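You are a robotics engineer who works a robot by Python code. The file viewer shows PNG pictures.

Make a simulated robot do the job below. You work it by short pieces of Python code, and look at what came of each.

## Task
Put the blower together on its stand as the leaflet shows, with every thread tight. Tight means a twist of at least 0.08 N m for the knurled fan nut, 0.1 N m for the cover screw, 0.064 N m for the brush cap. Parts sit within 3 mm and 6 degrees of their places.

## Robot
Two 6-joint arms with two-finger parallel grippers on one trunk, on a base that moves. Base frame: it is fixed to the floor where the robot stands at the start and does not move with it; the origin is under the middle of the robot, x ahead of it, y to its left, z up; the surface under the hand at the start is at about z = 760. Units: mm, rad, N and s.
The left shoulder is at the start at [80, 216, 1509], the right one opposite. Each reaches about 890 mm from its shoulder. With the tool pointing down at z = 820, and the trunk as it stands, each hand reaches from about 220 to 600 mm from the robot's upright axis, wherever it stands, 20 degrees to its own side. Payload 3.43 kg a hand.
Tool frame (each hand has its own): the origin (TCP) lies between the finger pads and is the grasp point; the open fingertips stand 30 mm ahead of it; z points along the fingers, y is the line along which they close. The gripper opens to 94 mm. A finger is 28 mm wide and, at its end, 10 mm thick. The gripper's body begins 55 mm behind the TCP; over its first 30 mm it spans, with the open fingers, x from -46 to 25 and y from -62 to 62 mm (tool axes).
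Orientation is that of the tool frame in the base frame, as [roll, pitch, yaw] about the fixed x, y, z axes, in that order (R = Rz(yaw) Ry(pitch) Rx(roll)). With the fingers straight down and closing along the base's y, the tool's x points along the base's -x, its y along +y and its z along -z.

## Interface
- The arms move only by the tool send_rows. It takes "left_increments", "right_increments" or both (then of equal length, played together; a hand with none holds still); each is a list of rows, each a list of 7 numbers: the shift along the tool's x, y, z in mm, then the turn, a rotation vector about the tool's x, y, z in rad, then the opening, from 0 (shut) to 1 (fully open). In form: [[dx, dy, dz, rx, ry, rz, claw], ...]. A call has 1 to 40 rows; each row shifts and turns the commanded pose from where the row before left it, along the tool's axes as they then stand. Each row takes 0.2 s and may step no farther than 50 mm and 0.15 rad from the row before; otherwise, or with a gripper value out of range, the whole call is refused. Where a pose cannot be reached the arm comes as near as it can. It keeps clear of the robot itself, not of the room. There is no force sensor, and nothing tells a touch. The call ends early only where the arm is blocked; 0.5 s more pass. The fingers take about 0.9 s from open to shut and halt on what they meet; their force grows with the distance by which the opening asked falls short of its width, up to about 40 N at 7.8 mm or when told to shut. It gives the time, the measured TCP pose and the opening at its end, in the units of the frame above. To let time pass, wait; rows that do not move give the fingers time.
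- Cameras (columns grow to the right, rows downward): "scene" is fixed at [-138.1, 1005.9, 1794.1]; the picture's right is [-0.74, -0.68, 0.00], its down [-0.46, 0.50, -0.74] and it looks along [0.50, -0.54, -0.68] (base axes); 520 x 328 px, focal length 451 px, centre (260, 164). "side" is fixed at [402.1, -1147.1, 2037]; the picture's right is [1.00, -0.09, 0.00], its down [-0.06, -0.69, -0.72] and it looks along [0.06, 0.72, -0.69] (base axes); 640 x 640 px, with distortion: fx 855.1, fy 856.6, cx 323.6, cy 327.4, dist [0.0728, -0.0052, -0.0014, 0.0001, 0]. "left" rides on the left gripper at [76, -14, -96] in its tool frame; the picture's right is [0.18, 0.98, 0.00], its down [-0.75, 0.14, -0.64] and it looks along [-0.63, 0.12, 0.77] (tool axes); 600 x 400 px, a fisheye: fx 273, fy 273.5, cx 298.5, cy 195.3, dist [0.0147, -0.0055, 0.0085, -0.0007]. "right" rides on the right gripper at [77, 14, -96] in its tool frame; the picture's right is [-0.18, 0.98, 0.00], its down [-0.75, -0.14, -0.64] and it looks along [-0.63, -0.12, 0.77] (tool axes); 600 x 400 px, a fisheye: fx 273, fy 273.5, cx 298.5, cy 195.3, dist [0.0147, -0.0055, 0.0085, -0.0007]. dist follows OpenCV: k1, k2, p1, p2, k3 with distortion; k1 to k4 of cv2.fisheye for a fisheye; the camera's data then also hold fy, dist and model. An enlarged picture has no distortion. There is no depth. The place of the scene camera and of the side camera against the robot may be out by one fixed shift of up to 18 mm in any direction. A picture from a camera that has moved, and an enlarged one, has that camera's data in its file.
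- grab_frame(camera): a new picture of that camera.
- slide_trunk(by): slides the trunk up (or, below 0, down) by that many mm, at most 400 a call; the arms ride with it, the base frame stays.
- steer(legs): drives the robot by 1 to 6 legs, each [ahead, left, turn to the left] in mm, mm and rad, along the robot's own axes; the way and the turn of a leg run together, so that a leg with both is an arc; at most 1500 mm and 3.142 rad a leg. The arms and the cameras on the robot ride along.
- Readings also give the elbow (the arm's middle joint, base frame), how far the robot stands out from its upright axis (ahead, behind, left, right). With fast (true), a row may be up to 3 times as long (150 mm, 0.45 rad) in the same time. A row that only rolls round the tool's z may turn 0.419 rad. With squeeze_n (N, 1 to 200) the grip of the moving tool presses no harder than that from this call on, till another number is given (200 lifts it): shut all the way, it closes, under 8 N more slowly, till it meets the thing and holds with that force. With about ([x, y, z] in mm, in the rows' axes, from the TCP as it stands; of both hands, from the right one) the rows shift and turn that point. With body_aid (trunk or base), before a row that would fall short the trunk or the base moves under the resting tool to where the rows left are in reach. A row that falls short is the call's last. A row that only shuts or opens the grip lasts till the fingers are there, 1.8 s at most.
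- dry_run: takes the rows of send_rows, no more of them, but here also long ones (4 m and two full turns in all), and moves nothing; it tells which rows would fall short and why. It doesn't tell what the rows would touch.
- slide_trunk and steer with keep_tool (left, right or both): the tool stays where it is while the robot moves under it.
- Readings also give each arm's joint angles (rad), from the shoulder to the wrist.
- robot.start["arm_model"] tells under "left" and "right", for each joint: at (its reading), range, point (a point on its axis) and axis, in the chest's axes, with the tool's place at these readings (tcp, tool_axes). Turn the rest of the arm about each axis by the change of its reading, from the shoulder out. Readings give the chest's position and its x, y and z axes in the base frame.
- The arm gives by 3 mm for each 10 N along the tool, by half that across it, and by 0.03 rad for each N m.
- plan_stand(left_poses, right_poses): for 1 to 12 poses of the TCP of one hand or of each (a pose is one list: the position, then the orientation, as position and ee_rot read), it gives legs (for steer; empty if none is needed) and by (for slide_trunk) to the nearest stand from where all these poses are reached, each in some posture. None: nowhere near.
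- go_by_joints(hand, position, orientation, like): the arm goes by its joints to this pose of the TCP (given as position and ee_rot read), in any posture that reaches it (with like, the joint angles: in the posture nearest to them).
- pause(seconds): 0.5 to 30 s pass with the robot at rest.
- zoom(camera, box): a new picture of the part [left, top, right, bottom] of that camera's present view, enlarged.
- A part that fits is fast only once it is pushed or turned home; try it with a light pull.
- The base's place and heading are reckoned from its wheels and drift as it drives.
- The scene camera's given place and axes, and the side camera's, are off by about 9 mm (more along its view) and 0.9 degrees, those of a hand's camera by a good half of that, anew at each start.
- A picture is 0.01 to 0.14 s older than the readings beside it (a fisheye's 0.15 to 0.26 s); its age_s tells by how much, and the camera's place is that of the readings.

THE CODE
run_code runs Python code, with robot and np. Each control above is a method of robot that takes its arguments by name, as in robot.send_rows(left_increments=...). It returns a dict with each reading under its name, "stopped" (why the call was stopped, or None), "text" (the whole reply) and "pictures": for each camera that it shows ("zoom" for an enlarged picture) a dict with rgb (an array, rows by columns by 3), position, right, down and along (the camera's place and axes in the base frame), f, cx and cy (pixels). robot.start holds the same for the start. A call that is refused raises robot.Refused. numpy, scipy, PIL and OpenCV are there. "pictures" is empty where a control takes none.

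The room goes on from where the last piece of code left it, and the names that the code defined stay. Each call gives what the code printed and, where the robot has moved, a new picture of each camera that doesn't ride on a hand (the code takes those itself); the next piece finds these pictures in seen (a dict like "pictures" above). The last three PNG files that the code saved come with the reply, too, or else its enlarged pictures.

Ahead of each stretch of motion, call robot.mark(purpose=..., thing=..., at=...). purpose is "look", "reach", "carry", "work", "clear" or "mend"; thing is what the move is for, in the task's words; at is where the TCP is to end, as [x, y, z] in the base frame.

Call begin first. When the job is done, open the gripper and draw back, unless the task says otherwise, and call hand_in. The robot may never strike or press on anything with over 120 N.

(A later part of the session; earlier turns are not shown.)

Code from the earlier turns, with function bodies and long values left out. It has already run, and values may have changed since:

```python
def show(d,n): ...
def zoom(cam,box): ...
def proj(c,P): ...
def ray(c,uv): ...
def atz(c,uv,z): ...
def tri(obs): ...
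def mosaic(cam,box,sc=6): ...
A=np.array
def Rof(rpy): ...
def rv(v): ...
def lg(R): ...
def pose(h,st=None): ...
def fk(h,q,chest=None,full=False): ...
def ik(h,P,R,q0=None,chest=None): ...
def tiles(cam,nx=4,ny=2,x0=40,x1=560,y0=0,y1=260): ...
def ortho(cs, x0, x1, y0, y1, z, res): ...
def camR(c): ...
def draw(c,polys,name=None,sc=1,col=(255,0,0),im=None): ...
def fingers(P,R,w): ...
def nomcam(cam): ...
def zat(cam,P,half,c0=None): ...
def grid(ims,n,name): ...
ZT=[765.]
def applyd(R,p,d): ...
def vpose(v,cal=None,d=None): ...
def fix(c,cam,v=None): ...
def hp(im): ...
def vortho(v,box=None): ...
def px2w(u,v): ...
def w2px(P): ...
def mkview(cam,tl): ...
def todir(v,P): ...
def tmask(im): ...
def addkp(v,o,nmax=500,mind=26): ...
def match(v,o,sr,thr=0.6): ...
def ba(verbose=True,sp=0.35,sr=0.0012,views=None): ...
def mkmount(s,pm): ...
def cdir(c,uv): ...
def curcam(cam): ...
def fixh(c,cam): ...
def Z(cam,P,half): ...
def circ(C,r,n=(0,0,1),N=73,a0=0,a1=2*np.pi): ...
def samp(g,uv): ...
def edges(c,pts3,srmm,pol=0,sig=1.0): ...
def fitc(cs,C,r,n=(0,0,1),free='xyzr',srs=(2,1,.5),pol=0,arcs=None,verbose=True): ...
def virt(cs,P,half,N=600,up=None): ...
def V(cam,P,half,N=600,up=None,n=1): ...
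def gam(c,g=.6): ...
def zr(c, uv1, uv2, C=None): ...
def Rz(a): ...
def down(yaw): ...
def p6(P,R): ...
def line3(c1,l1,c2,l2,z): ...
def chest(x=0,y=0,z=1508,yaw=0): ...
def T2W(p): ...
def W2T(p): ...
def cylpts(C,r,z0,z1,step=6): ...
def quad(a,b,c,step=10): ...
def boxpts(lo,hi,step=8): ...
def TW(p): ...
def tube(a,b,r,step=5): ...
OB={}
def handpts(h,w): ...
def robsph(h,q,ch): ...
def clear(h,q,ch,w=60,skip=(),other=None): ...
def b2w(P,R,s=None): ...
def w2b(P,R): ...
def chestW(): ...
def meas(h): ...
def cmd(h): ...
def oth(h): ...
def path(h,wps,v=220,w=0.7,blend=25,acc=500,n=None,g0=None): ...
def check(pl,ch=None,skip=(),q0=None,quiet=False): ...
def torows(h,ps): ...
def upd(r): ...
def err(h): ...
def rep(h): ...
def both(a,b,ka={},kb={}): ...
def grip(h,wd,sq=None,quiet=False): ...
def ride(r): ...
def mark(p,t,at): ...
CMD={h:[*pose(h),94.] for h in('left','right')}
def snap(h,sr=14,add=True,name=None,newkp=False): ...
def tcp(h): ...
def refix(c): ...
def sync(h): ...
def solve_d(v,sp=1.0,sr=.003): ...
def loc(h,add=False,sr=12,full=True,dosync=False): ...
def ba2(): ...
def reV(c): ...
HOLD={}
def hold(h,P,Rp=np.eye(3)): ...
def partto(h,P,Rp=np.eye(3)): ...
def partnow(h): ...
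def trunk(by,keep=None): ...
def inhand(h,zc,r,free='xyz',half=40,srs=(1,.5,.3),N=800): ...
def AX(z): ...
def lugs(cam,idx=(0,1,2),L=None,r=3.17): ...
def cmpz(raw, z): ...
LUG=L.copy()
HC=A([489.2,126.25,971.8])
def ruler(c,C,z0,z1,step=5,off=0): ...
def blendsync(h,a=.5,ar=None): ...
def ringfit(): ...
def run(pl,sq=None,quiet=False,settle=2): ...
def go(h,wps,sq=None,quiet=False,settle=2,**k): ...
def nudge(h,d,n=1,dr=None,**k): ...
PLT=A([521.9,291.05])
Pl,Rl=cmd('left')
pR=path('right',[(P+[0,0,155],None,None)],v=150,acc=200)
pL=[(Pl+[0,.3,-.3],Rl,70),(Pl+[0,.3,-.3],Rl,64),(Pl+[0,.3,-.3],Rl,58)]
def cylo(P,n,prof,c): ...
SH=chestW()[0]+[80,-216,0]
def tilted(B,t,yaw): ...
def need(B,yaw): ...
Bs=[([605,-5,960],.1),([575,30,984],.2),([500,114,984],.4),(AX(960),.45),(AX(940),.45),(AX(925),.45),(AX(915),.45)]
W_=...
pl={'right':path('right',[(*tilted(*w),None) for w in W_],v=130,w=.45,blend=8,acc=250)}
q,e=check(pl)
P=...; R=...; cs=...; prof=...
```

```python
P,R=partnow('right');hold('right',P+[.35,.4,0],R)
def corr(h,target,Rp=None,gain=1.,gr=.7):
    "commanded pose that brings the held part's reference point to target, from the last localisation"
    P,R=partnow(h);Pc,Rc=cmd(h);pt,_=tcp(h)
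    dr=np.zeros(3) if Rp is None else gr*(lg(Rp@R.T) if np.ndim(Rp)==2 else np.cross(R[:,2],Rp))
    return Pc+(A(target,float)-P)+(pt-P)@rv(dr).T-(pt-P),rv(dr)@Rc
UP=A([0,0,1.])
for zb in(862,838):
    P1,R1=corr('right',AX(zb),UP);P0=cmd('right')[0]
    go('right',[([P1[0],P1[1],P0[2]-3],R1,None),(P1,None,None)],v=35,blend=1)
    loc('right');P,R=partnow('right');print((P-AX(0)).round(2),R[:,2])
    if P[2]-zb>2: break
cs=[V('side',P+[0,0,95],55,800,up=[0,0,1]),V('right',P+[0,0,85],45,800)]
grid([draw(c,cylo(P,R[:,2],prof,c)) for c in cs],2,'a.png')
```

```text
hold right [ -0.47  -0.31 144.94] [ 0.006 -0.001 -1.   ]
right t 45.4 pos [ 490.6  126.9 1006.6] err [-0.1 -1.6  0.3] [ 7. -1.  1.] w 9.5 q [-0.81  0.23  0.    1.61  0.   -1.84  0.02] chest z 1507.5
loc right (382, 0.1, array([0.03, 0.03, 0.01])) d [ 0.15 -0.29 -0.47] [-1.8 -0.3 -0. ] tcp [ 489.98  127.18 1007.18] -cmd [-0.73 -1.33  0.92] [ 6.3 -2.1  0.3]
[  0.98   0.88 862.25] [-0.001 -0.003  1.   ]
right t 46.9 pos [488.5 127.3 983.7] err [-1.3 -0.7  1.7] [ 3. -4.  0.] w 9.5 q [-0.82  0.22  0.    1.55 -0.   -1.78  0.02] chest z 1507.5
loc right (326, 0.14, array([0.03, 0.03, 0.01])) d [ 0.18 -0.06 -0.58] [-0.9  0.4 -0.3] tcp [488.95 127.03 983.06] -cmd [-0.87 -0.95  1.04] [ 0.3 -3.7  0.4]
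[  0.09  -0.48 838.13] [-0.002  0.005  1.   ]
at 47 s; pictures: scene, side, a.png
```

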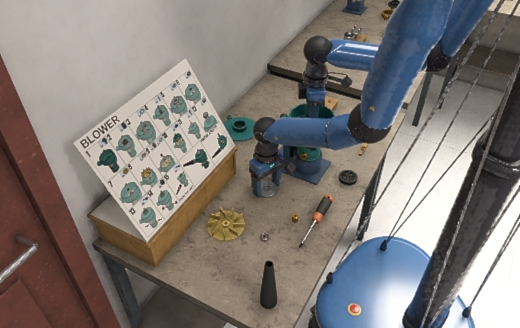

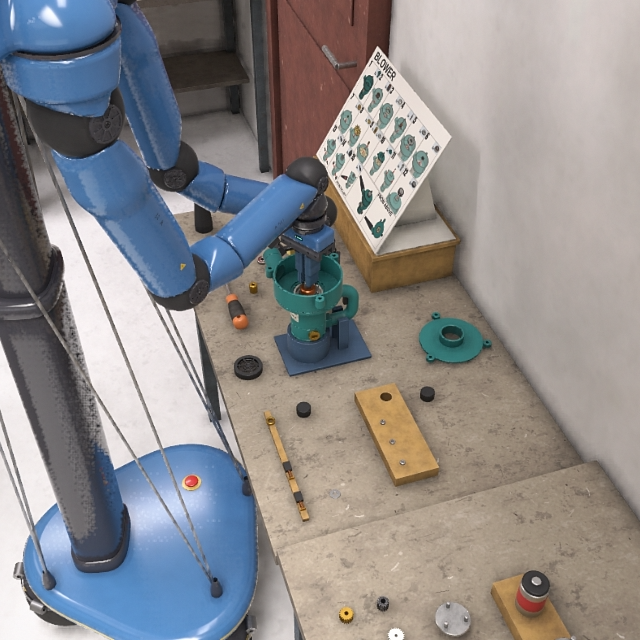

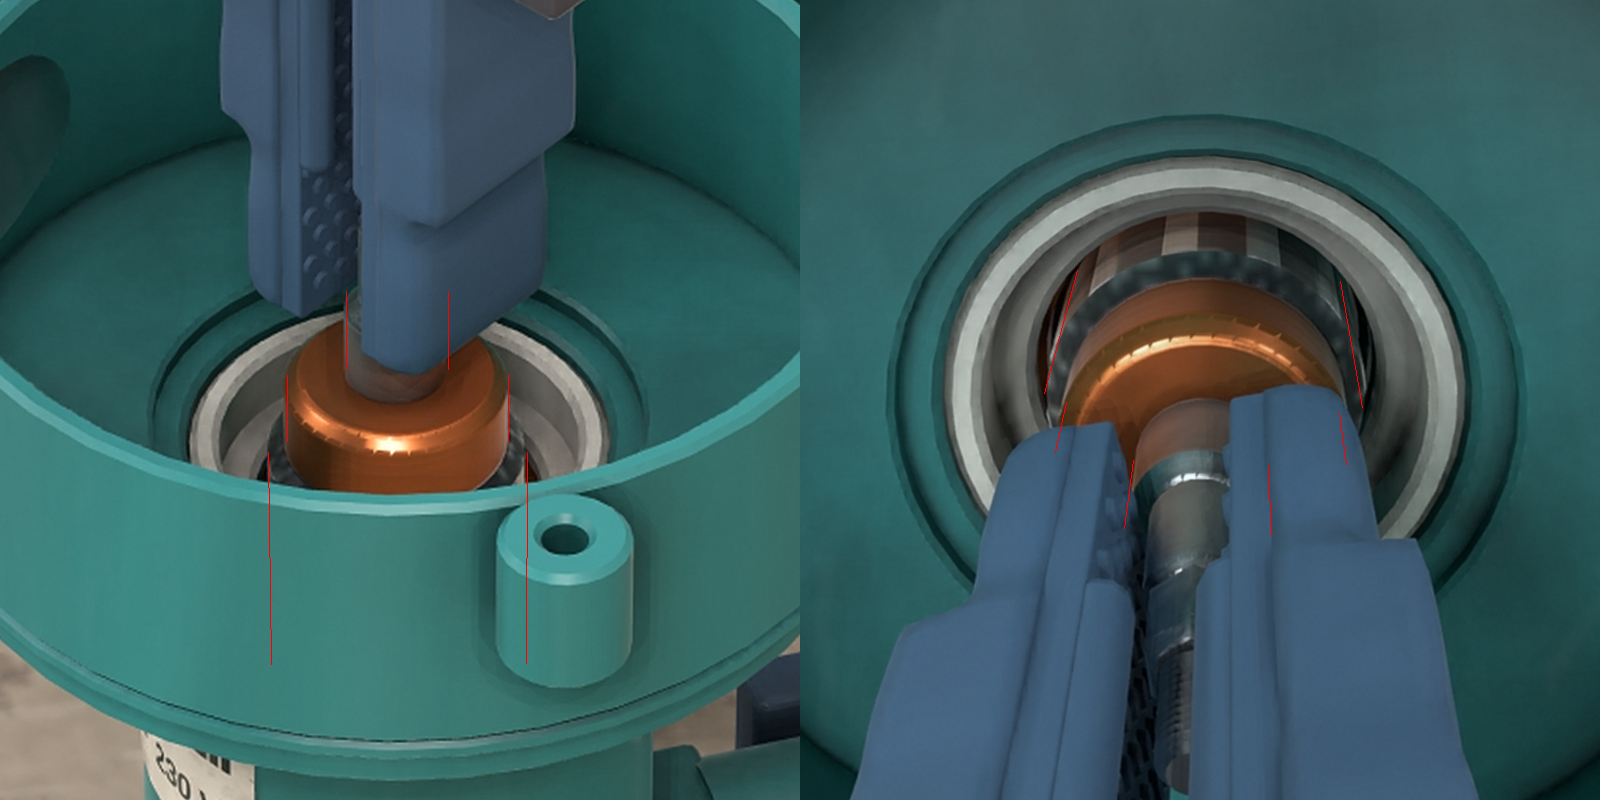

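```python
P1,R1=corr('right',AX(820),None);P1[:2]=cmd('right')[0][:2]+[0,.15]
go('right',[(P1,R1,None)],v=25)
loc('right');P,R=partnow('right');print((P-AX(0)).round(2),R[:,2])
if P[2]<821.5:
    mark('work','armature',P1-[0,0,5])
    nudge('right',[0,0,-6],4);loc('right');P,R=partnow('right');print((P-AX(0)).round(2),R[:,2])
cs=[V('side',P+[0,0,105],55,800,up=[0,0,1]),V('right',P+[0,0,105],45,800)]
grid([draw(c,cylo(P,R[:,2],prof,c)) for c in cs],2,'a.png')
```

```text
right t 48.1 pos [489.7 126.5 964. ] err [-0.1 -1.7  0.1] [ 0. -2.  0.] w 9.5 q [-0.82  0.22  0.    1.48 -0.   -1.72  0.02] chest z 1507.5
loc right (291, 0.18, array([0.03, 0.03, 0.01])) d [-0.3   0.25 -0.47] [-0.2 -1.5  0.7] tcp [489.51 127.8  964.94] -cmd [-0.31 -0.33  1.05] [-1.7 -2.4  0.2]
[  0.46  -0.01 820.01] [-0.001  0.007  1.   ]
right t 49.4 pos [488.9 126.8 963.6] err [-0.9 -1.4  5.7] [-0. -3.  1.] w 9.5 q [-0.82  0.22  0.    1.48 -0.01 -1.71  0.02] chest z 1507.3
loc right (262, 0.19, array([0.03, 0.03, 0.01])) d [-0.22  0.64 -0.7 ] [-1.  -0.2  0.1] tcp [489.13 127.9  962.2 ] -cmd [-0.7  -0.23  4.31] [-2.8 -2.7  0.2]
[  0.12  -0.06 817.27] [-0.001  0.008  1.   ]
at 49 s; pictures: scene, side, a.png
```

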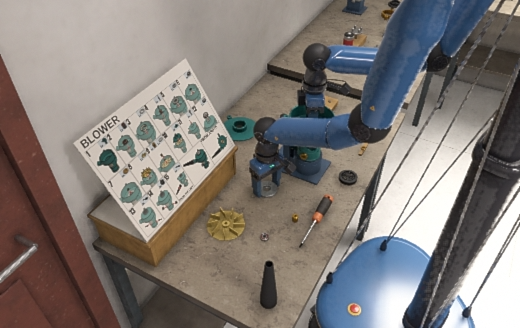

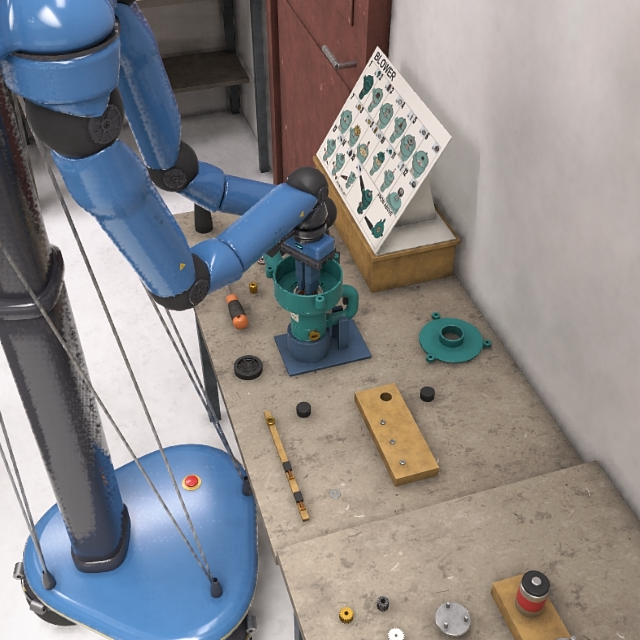

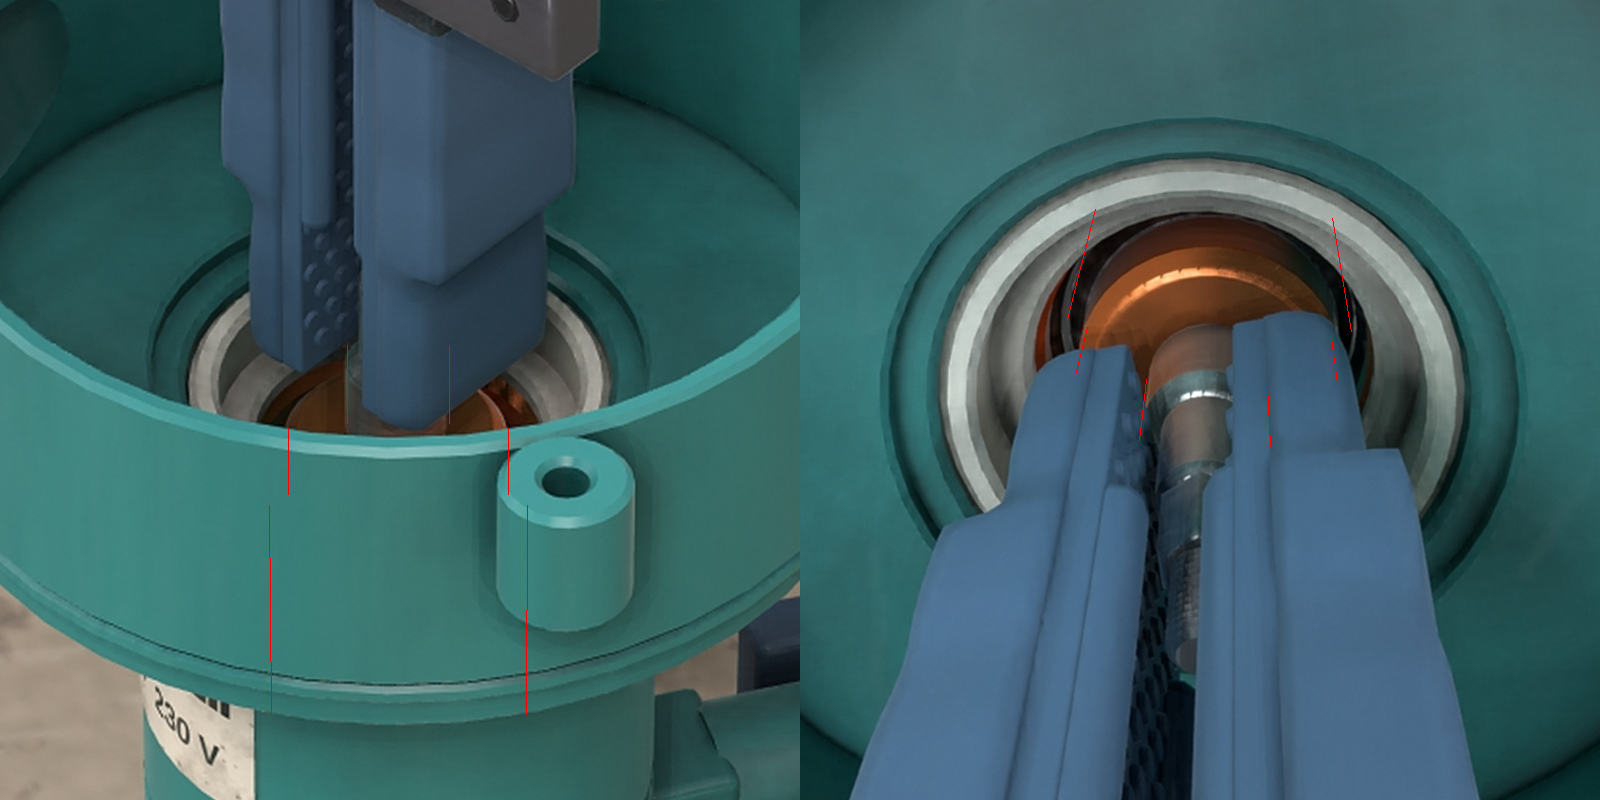

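```python
nudge('right',[0,0,-4],2);loc('right');P,R=partnow('right');print((P-AX(0)).round(2),R[:,2])
P,R=cmd('right');mark('clear','armature',P+[0,0,8])
run({'right':[(P+[0,0,4],R,0),(P+[0,0,7.2],R,0),(P+[0,0,7.5],R,12),(P+[0,0,8],R,24)]});loc('right')
ra=V('right',AX(945),32,800);o1=fitc([ra],AX(967.3),2.0,free='xy',srs=(1.5,.5,.25));o2=fitc([ra],AX(967.3),2.0,free='zr',srs=(1.5,.5,.25))
grid([draw(ra,[circ(*o1)]),V('side',AX(945),45,800,up=[0,0,1])],2,'a.png')
```

```text
right t 50.3 pos [489.7 126.4 963.2] err [-0.1 -1.8  9.3] [-2. -3.  1.] w 9.5 q [-0.81  0.23  0.    1.47 -0.   -1.71  0.02] chest z 1508.4
loc right (268, 0.18, array([0.03, 0.03, 0.01])) d [0.59 0.6  0.38] [-2.3 -1.1 -0.6] tcp [489.3  128.02 962.18] -cmd [-0.53 -0.11  8.28] [-2.3 -3.7  0.7]
[  0.43   0.12 817.25] [-0.002  0.008  1.   ]
right t 51.6 pos [489.6 126.9 964.2] err [-0.2 -1.3  2.3] [ 2. -5. -1.] w 24.2 q [-0.82  0.22  0.    1.48 -0.   -1.71  0.02] chest z 1506.6
loc right (262, 0.18, array([0.03, 0.03, 0.01])) d [-0.68 -0.63 -0.01] [ 1.1 -0.7 -0.9] tcp [489.24 127.8  963.9 ] -cmd [-0.59 -0.33  2.01] [ 2.1 -4.5  0.6]
C [488.51 125.9  967.3 ] r 2.0 tilt  res 0.027 inl 117 / 121
C [489.2  126.25 966.35] r 1.99 tilt  res 0.031 inl 118 / 121
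at 52 s; pictures: scene, side, a.png
```

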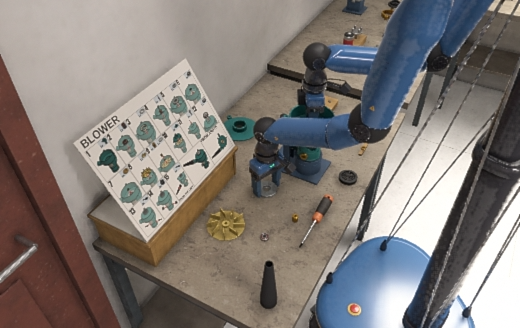

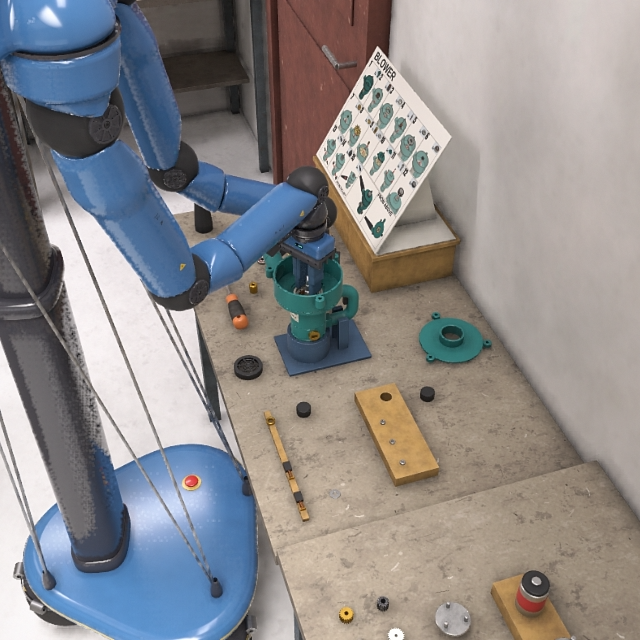

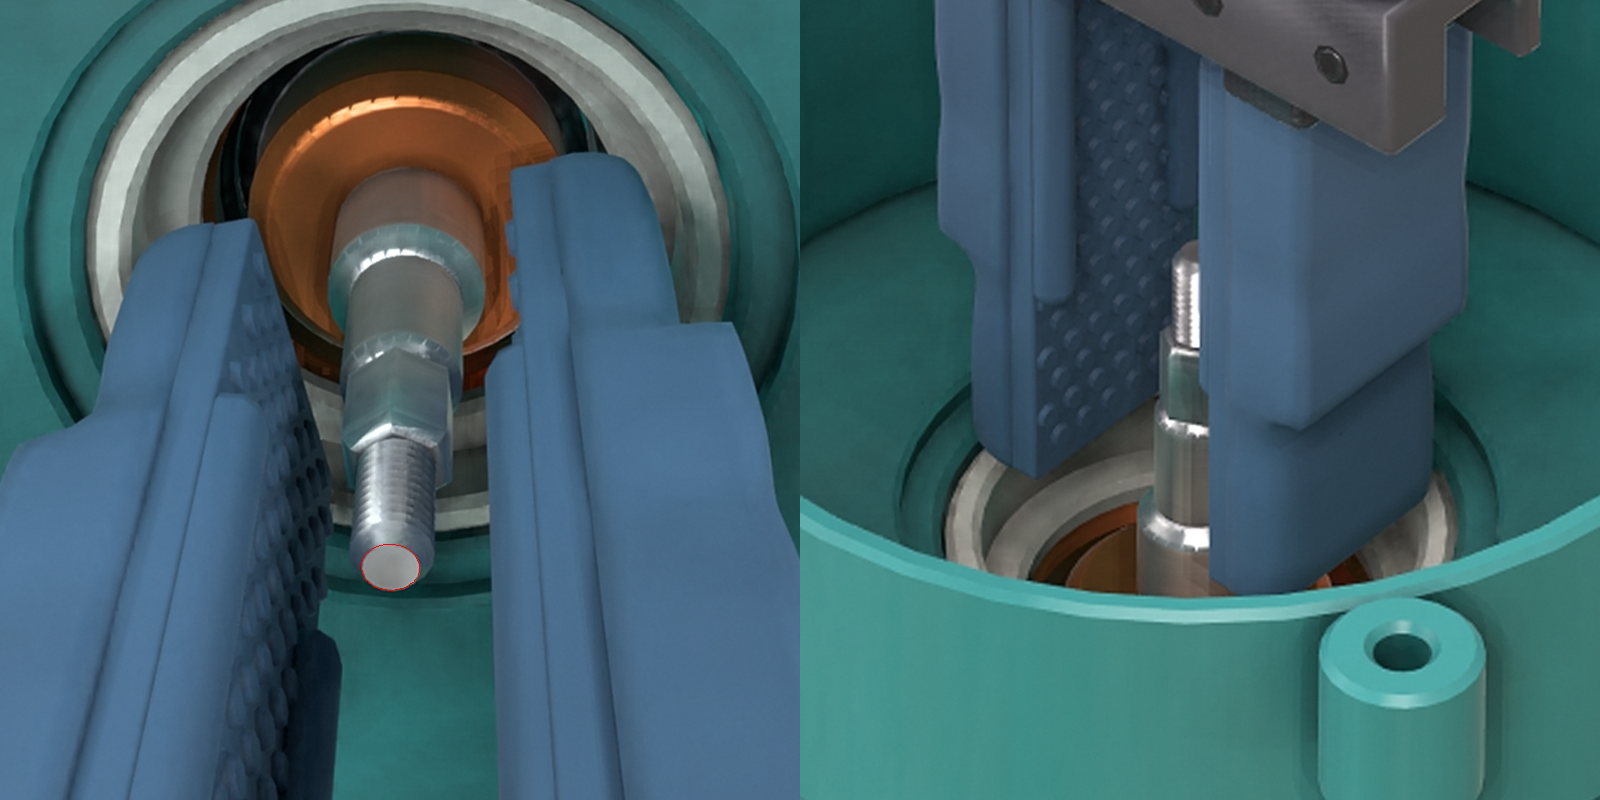

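```python
loc('left');pa=V('left',[*PLT,765],42,800);o3=fitc([pa],[*PLT,766],13.24,free='xy',srs=(1,.5,.25))
hold('left',[*o3[0][:2],ZT[0]])
blendsync('left',.6);blendsync('right',.6)
OB['shaft']=cylpts(HC,5,930,967,3)
SPC=A([402.8,-70.0])
P,R=cmd('right');Pl,Rl=cmd('left')
pR=path('right',[(P+[0,0,58],None,None),([*SPC+[0,10],1015],down(.3),32),([*SPC,835],down(.24),32)],blend=22)
P1,R1=partto('left',AX(987),Rz(0));P2,_=partto('left',AX(953),Rz(0))
pL=path('left',[([*PLT,1021],None,None),(P1,R1,None),(P2,None,None)],blend=12,v=200)
pl={'left':pL,'right':pR};q,e=check(pl)
for p,R,g in pl['left']:
    b=p+R@HOLD['left'][0]-HC;print(int(np.hypot(*b[:2])),int(b[2]),end=' | ')
draw(pa,[circ(*o3)],'a.png')
```

```text
loc left (67, 0.12, array([0.03, 0.03, 0.03])) d [-0.21 -0.37  0.32] [-0.   0.8 -0.7] tcp [521.47 290.71 792.52] -cmd [-0.43 -0.64  0.32] [-0.8  4.7 -1.7]
C [520.93 290.82 766.  ] r 13.24 tilt  res 0.016 inl 121 / 121
hold left [ 0.4   0.07 33.56] [ 0.004 -0.002 -1.   ]
left rows 13 ikerr (0.0, 12) margin (0.05, 5) dq 0.16 q [-0.37 -0.09  0.    1.93  0.   -1.84  0.22] {'housing': (15, 12), 'leaflet': (46, 0), 'shaft': (23, 9), 'table': (12, 0), 'other': (26, 0)}
right rows 13 ikerr (0.0, 12) margin (0.07, 5) dq 0.14 q [-0.51 -0.26  0.    1.61  0.   -1.34  0.27] {'housing': (18, 3), 'shaft': (6, 0), 'table': (45, 12), 'other': (26, 0)}
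167 -203 | 167 -174 | 167 -135 | 167 -95 | 167 -56 | 168 -17 | 160 14 | 122 15 | 83 15 | 43 15 | 5 13 | 0 -9 | 0 -18 |
at 52 s; pictures: a.png
```

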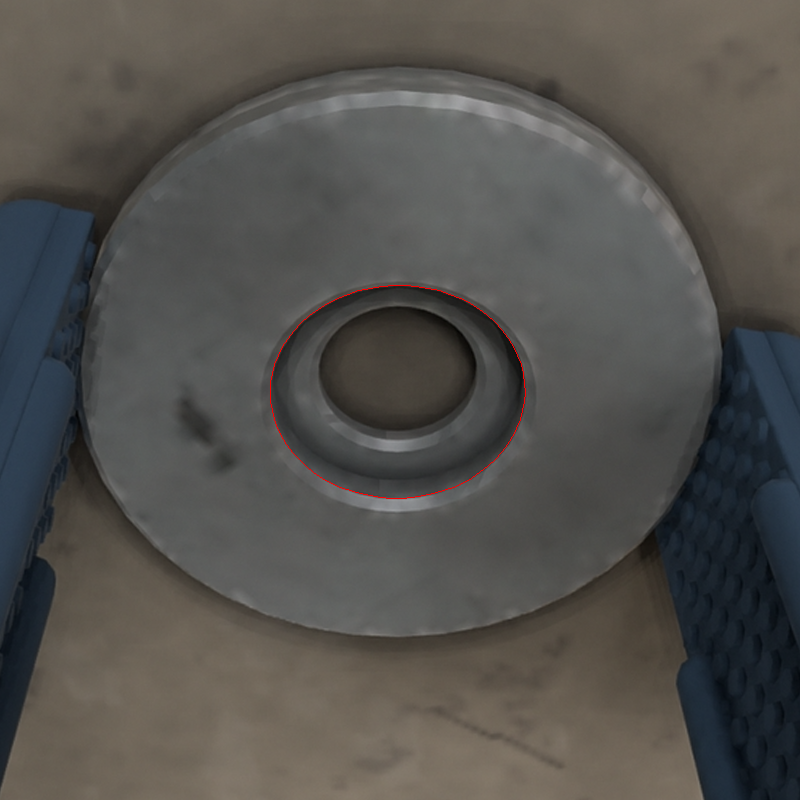

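```python
P2,_=partto('left',AX(973),Rz(0))
pL=path('left',[([*PLT,1021],None,None),(P1,R1,None),(P2,None,None)],blend=10,v=200)
mark('carry','bearing plate',AX(960));run({'left':pL,'right':pR})
def pfit(h,zc,r,half=40,srs=(.7,.4,.2),free='xy',pol=0,N=700,upd=True):
    P,R=partnow(h);C=P+R[:,2]*zc;c=V(h,C,half,N);o=fitc([c],C,r,R[:,2],free=free,srs=srs,pol=pol,verbose=True)
    print('  shift',(o[0]-C).round(2),'part-axis',(P+o[0]-C-AX(0)).round(2),'n',o[2].round(3))
    if upd and np.linalg.norm(o[0]-C)<1.5: hold(h,P+o[0]-C,R)
    return draw(c,[circ(*o)])
loc('left');im=pfit('left',7.04,13.24,free='xyz',upd=False)
P1,R1=corr('left',AX(933),UP);P0=cmd('left')[0]
if np.linalg.norm((P1-P0)[:2])<4:
    go('left',[([P1[0],P1[1],P0[2]-4],R1,None),(P1,None,None)],v=50,blend=1)
    loc('left');im2=pfit('left',7.04,13.24,free='xyz',upd=False);grid([im,im2],2,'a.png')
```

```text
left t 54.8 pos [ 490.   125.1 1007.4] err [ 0.3 -1.1  0.8] [ 1. -2.  1.] w 65.2 q [-0.37 -0.08  0.    1.98  0.   -1.9   0.22] chest z 1506.6
right t 54.8 pos [402.7 -71.3 835.5] err [-0.1 -1.3  0.5] [ 1. -3.  6.] w 31.6 q [-0.51 -0.26  0.    1.61 -0.   -1.34  0.26] chest z 1506.6
loc left (286, 0.11, array([0.04, 0.03, 0.01])) d [-0.44 -0.08  0.13] [0.3 1.5 0.4] tcp [ 488.92  126.02 1007.12] -cmd [-0.82 -0.13  0.56] [ 0.2 -0.4  1. ]
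C [488.47 126.13 980.6 ] r 13.24 tilt  res 0.026 inl 120 / 121
  shift [0.07 0.   0.  ] part-axis [ -0.73  -0.12 973.56] n [-0. -0.  1.]
left t 56.2 pos [491.1 124.6 964.7] err [ 0.6 -1.7 -1.3] [ 3. -2.  1.] w 65.2 q [-0.37 -0.09  0.    1.86  0.   -1.77  0.22] chest z 1506.6
loc left (214, 0.13, array([0.04, 0.04, 0.02])) d [-1.55 -0.75  0.93] [ 0.7  2.5 -0.2] tcp [489.39 125.75 965.08] -cmd [-1.16 -0.52 -0.92] [ 0.7 -0.7  0.5]
C [488.95 125.88 938.55] r 13.24 tilt  res 0.02 inl 114 / 121
  shift [ 0.09  0.01 -0.01] part-axis [ -0.24  -0.37 931.51] n [-0.    -0.001  1.   ]
at 56 s; pictures: scene, side, a.png
```

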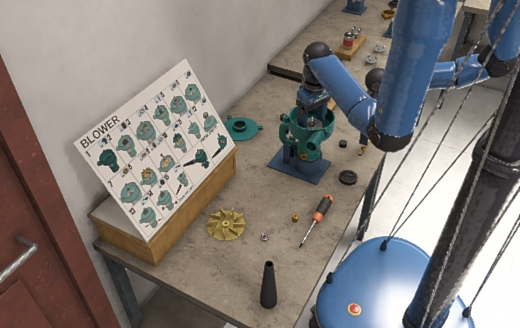

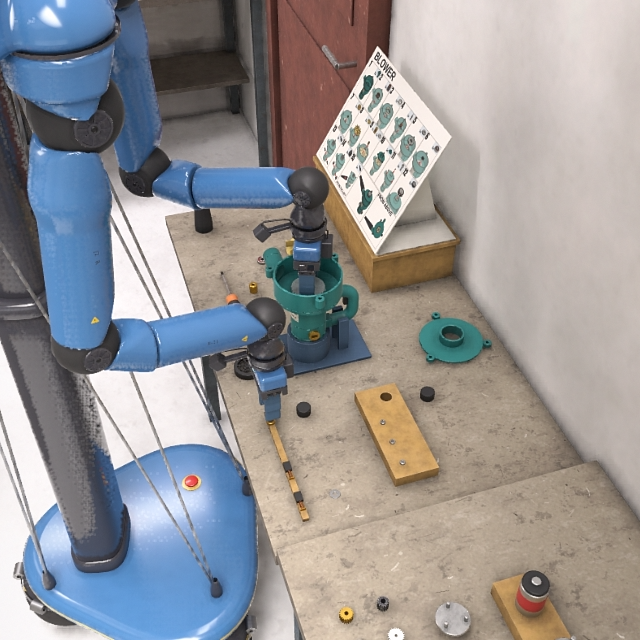

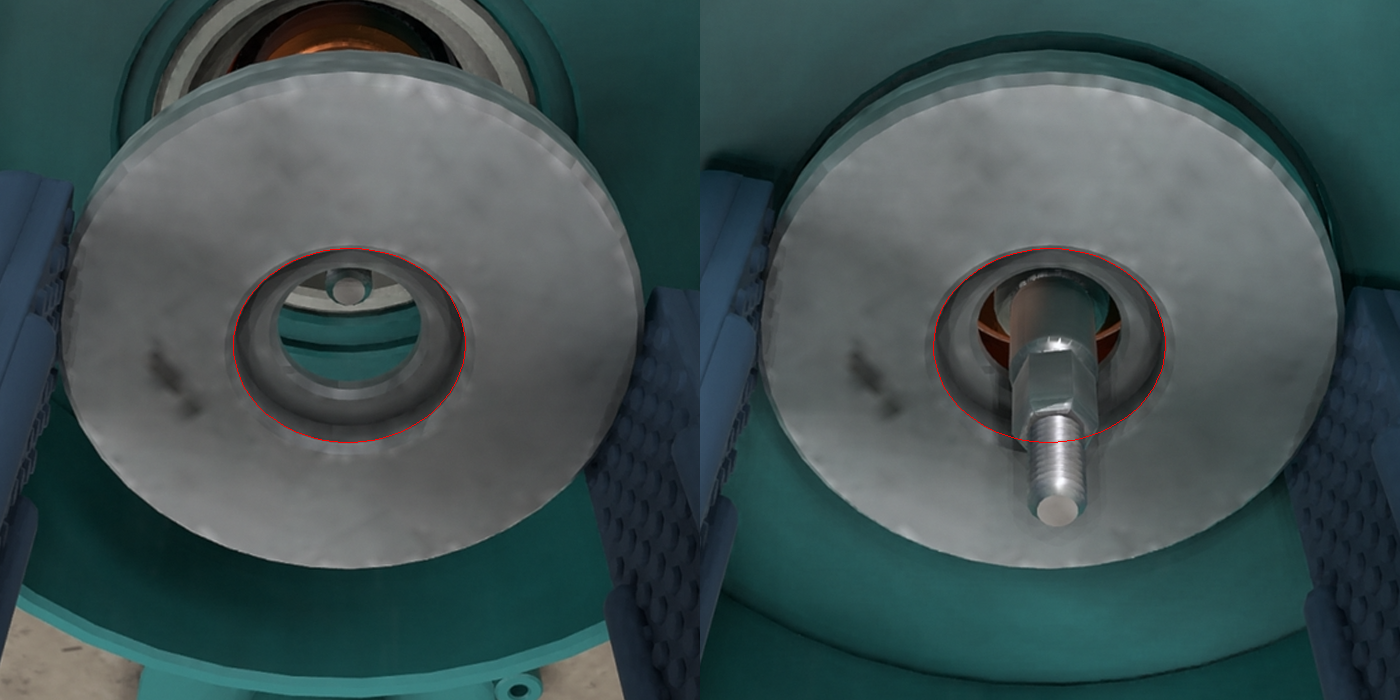

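```python
P,R=cmd('left');g=CMD['left'][2]
run({'left':[(P+[.15,.35,-z_],R,g) for z_ in(.5,1.7,3.2,4.6,6.2)]})
loc('left');im2=pfit('left',7.04,13.24,free='xyzab',upd=False);im2.save('a.png')
```

```text
left t 57.7 pos [491.1 125.8 960.2] err [ 0.4 -0.9  0.4] [ 3. -4.  1.] w 65.2 q [-0.37 -0.09  0.    1.85  0.   -1.76  0.22] chest z 1505.9
loc left (210, 0.13, array([0.03, 0.04, 0.02])) d [-2.51  0.11 -0.82] [ 0.8 -1.1  1.1] tcp [489.93 126.61 961.23] -cmd [-0.78 -0.01  1.42] [ 0.7 -4.1  0.6]
C [489.55 126.74 934.63] r 13.24 tilt [-0.02  -0.001] res 0.021 inl 106 / 121
  shift [ 0.07  0.01 -0.07] part-axis [  0.38   0.49 927.59] n [-0.024 -0.002  1.   ]
at 58 s; pictures: scene, side, a.png
```

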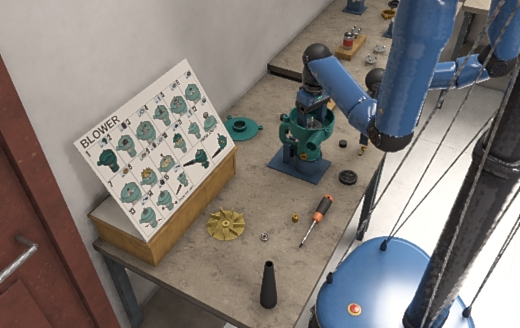

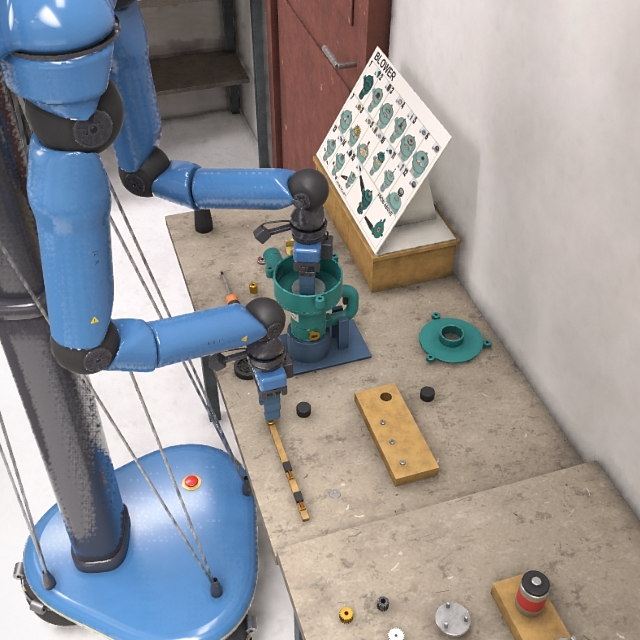

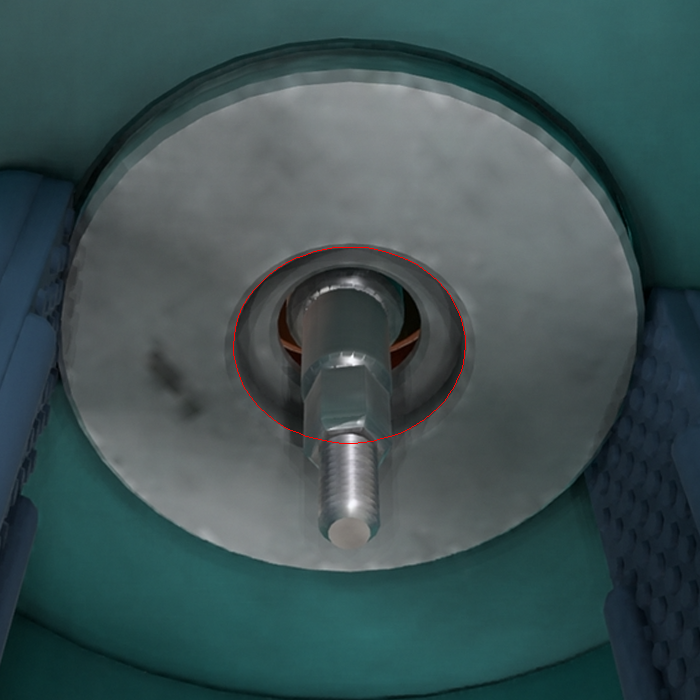

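```python
P,R=cmd('left');g=CMD['left'][2];Q=P+[-.5,-.5,0]
run({'left':[(Q,R,g),(Q-[0,0,.4],R,g),(Q-[0,0,.4],R,g),(Q,R,67),(Q+[0,0,1],R,73)]})
loc('left');c=V('left',AX(933),42,800);o=fitc([c],AX(933.4),13.24,free='xyzab',srs=(1,.5,.2));o2=fitc([c],AX(934.4),32.3,free='zrab',srs=(.7,.4,.2));draw(c,[circ(*o),circ(*o2)],'a.png')
```

```text
left t 59.2 pos [490.9 125.7 960.2] err [ 0.7 -0.5 -0.6] [ 0. -4. -1.] w 72.5 q [-0.37 -0.09  0.    1.85  0.   -1.76  0.22] chest z 1505.8
loc left (204, 0.11, array([0.04, 0.04, 0.02])) d [-2.05  0.05 -0.93] [ 1.7 -0.2  1.5] tcp [490.21 126.43 961.22] -cmd [0.01 0.31 0.41] [ 0.2 -4.6  1.2]
C [489.74 126.75 933.52] r 13.24 tilt [-0.005  0.001] res 0.017 inl 106 / 121
C [489.2  126.25 935.38] r 32.74 tilt [ 0.013 -0.015] res 0.041 inl 91 / 121
at 59 s; pictures: scene, side, a.png
```

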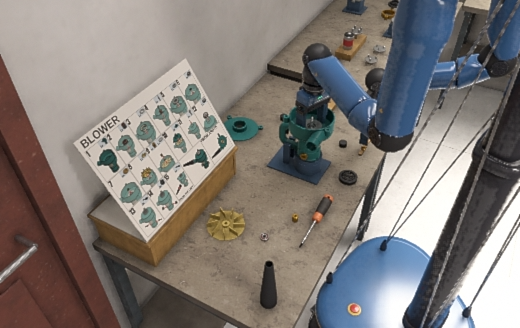

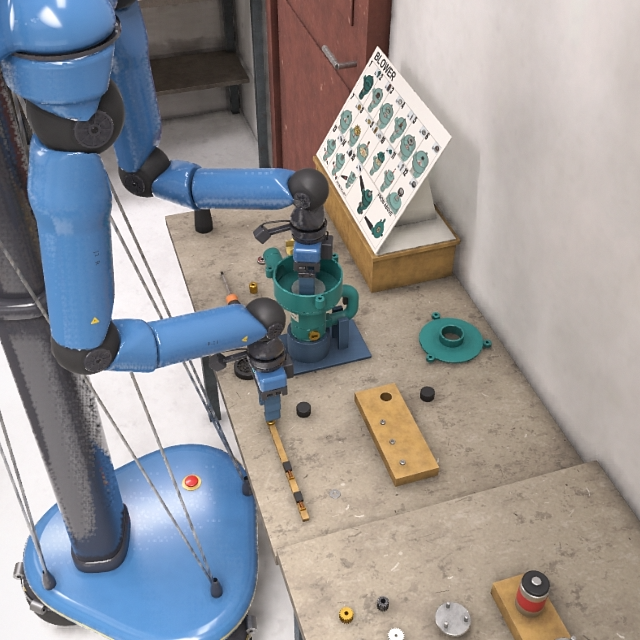

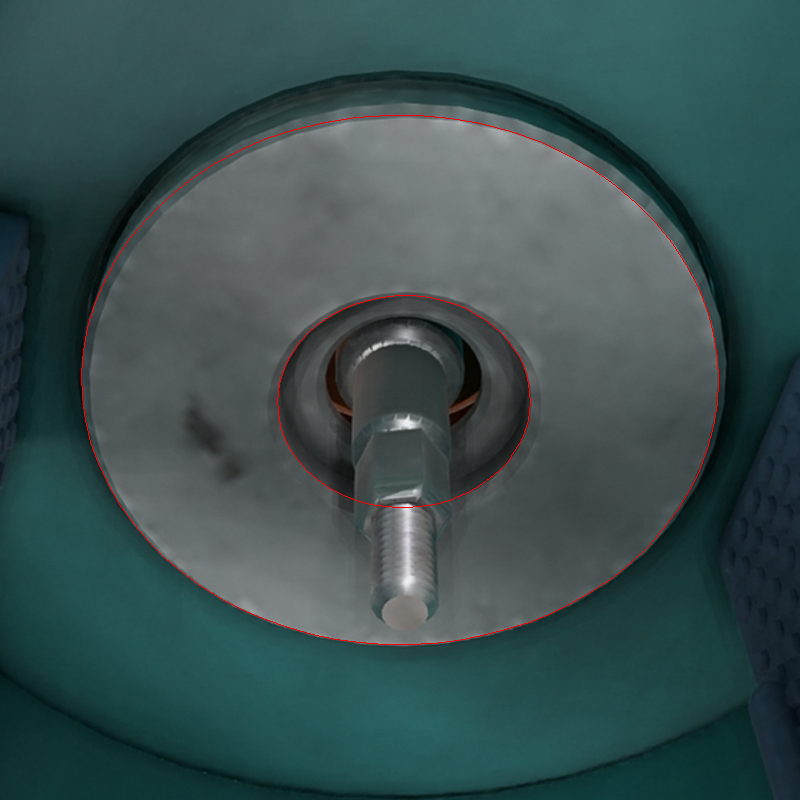

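```python
lugs('left');lugs('side')
cs=[V('left',AX(960),14,500),V('side',AX(960),14,500,up=[0,0,1]),V('scene',AX(960),14,500,up=[0,0,1])]
o=fitc(cs[:1],AX(966.8),2.0,free='xy',srs=(1,.5,.2))
BRG=A([398.1,434.0]);blendsync('left',.6)
P,R=cmd('left')
pl={'left':path('left',[(P+[0,0,58],None,66),([*BRG+[10,-15],1012],down(.45),44),([*BRG,835],down(.5),42)],blend=22)};q,e=check(pl)
mark('reach','ball bearing',[*BRG,793]);run(pl)
loc('left',add=True);loc('right',add=True)
ba_=V('left',[*BRG,765],20,600);bs=V('scene',[*BRG,765],20,600,up=[0,0,1])
sa=V('right',[*SPC,770],16,600);ss=V('side',[*SPC,770],16,600,up=[0,0,1]);sc=V('scene',[*SPC,770],16,600,up=[0,0,1])
grid([ba_,bs,V('side',AX(950),35,600,up=[0,0,1]),sa,ss,sc],3,'a.png')
```

```text
lugs left [[0.0, 0.0], [-0.73, -0.08], [0.01, 0.75]]
lugs side [[0.19, -0.06], [-0.34, 0.26], [0.16, 0.58]]
C [488.86 126.28 966.8 ] r 2.0 tilt  res 0.027 inl 121 / 121
left rows 15 ikerr (0.0, 14) margin (0.06, 5) dq 0.16 q [ 0.74 -0.16  0.    1.52  0.   -1.36 -0.24] {'housing': (8, 0), 'shaft': (22, 2), 'table': (45, 14)}
left t 62.7 pos [398.8 433.8 833.5] err [ 0.7 -0.2 -1.5] [-5.  2.  0.] w 42.8 q [ 0.74 -0.15  0.    1.5   0.   -1.35 -0.25] chest z 1505.9
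loc left (254, 0.13, array([0.02, 0.02, 0.02])) d [-0.17  0.44 -0.2 ] [-2.   0.5 -0.2] tcp [397.9  433.34 833.33] -cmd [-0.2  -0.66 -1.67] [-6.9  2.6 -0.2]
loc right (140, 0.14, array([0.03, 0.03, 0.02])) d [ 0.74  0.45 -0.69] [-0.4  0.5  0.8] tcp [401.79 -70.31 834.51] -cmd [-1.01 -0.31 -0.49] [-1.9 -3.4  6.2]
at 63 s; pictures: scene, side, a.png
```

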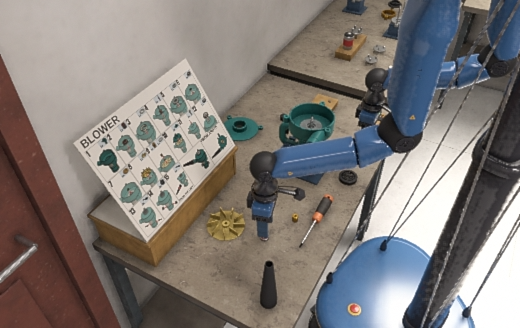

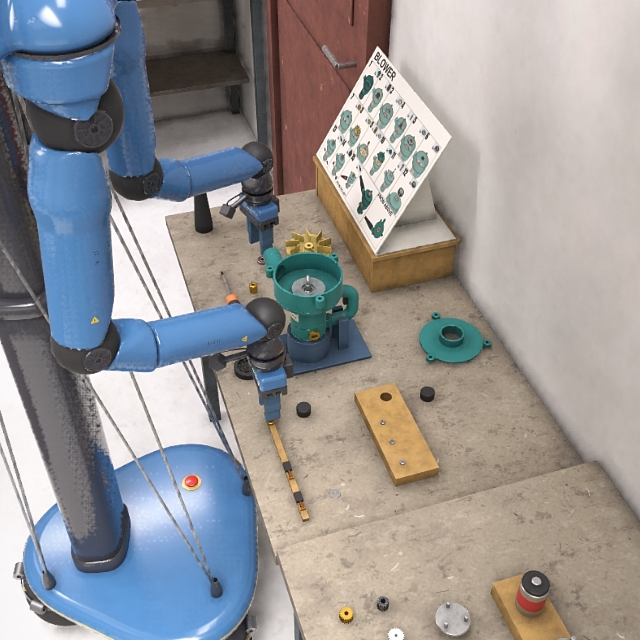

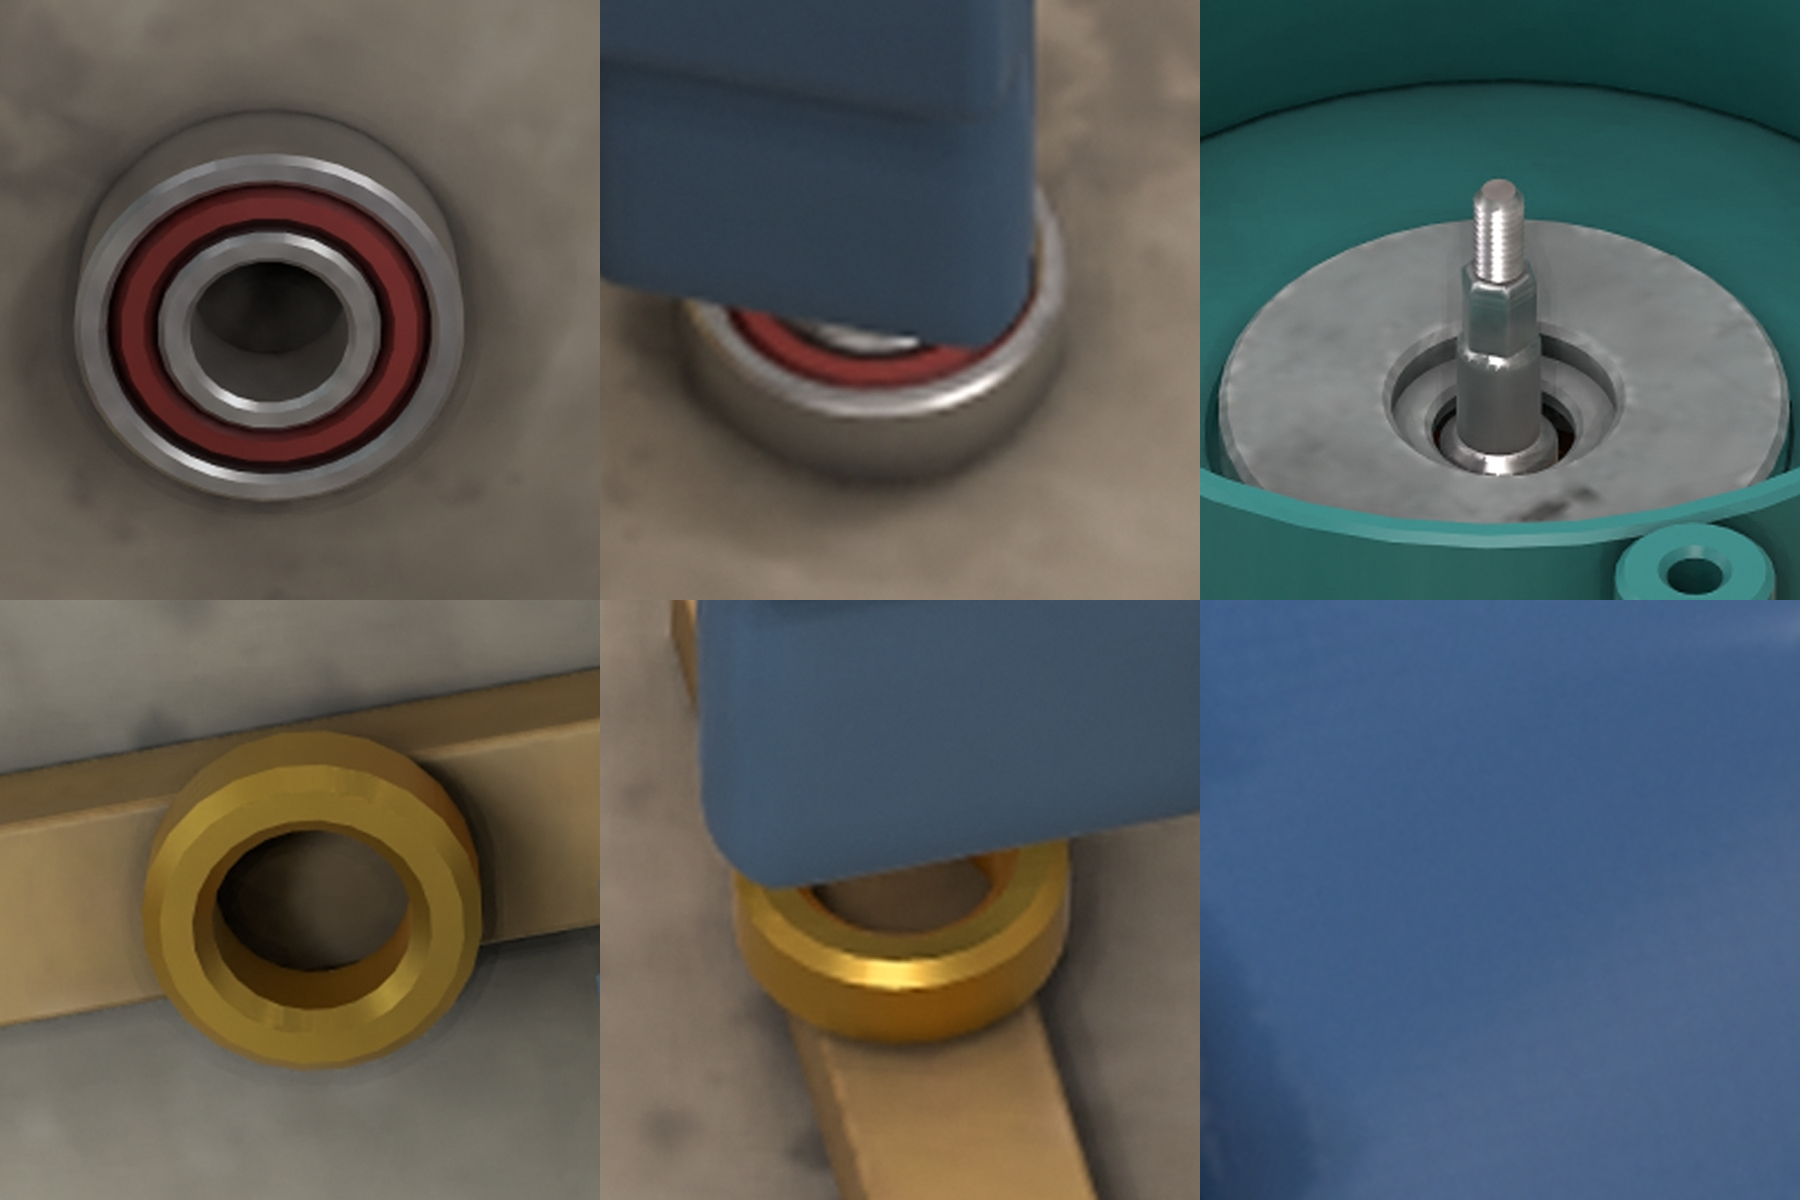

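```python
def relugs(cams=('side','scene'),r=3.17,L=None):
    L=LUG if L is None else L;O=[]
    for i in range(3):
        cs=[V(cam,L[i],13,400) for cam in cams];o=fitc(cs,L[i],r,free='xy',srs=(1,.5,.25),pol=1,verbose=False);O.append(o[0])
    O=A(O);c=O.mean(0);print('lugs moved',(O-L)[:,:2].round(2).tolist(),'centre',c.round(2),'angle',np.mean([np.degrees(np.arctan2(*(l-c)[1::-1]))-a for l,a in zip(O,(30,-90,150))]).round(2));return O
LUG=relugs()
cs=[V('side',AX(950),25,600,up=[0,0,1]),V('scene',AX(950),25,600,up=[0,0,1])]
ot=fitc(cs,AX(966.8),2.0,free='xyz',srs=(1,.5,.2));op=fitc(cs[:1],AX(933.5),13.24,free='xy',srs=(1,.5,.2))
ob=fitc([ba_],[*BRG,767],7.3,free='xyr',srs=(1,.4,.2),pol=-1);ob2=fitc([ba_,bs],ob[0],10.9,free='xyzr',srs=(.4,.2),pol=1)
os_=fitc([sa,ss],[402.3,-69.4,773],8,srs=(.7,.4,.2));os2=fitc([sa],os_[0],6.3,free='xyr',srs=(.4,.2))
grid([draw(c,[circ(*ot),circ(*op)]) for c in cs]+[draw(ba_,[circ(*ob),circ(*ob2)])]+[draw(c,[circ(*os_),circ(*os2)]) for c in(sa,ss)],3,'a.png')
```

```text
lugs moved [[0.18, -0.06], [-0.35, 0.16], [0.14, 0.58]] centre [489.17 126.47 970.83] angle 13.36
C [489.08 126.17 966.78] r 2.0 tilt  res 0.039 inl 220 / 242
C [489.72 127.01 933.5 ] r 13.24 tilt  res 0.031 inl 98 / 121
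C [398.19 433.53 767.  ] r 8.12 tilt  res 0.064 inl 46 / 121
C [397.99 433.37 766.82] r 10.7 tilt  res 0.075 inl 34 / 242
C [402.83 -69.31 773.45] r 7.95 tilt  res 0.016 inl 155 / 242
C [402.83 -69.32 773.45] r 6.25 tilt  res 0.019 inl 110 / 121
at 63 s; pictures: a.png
```

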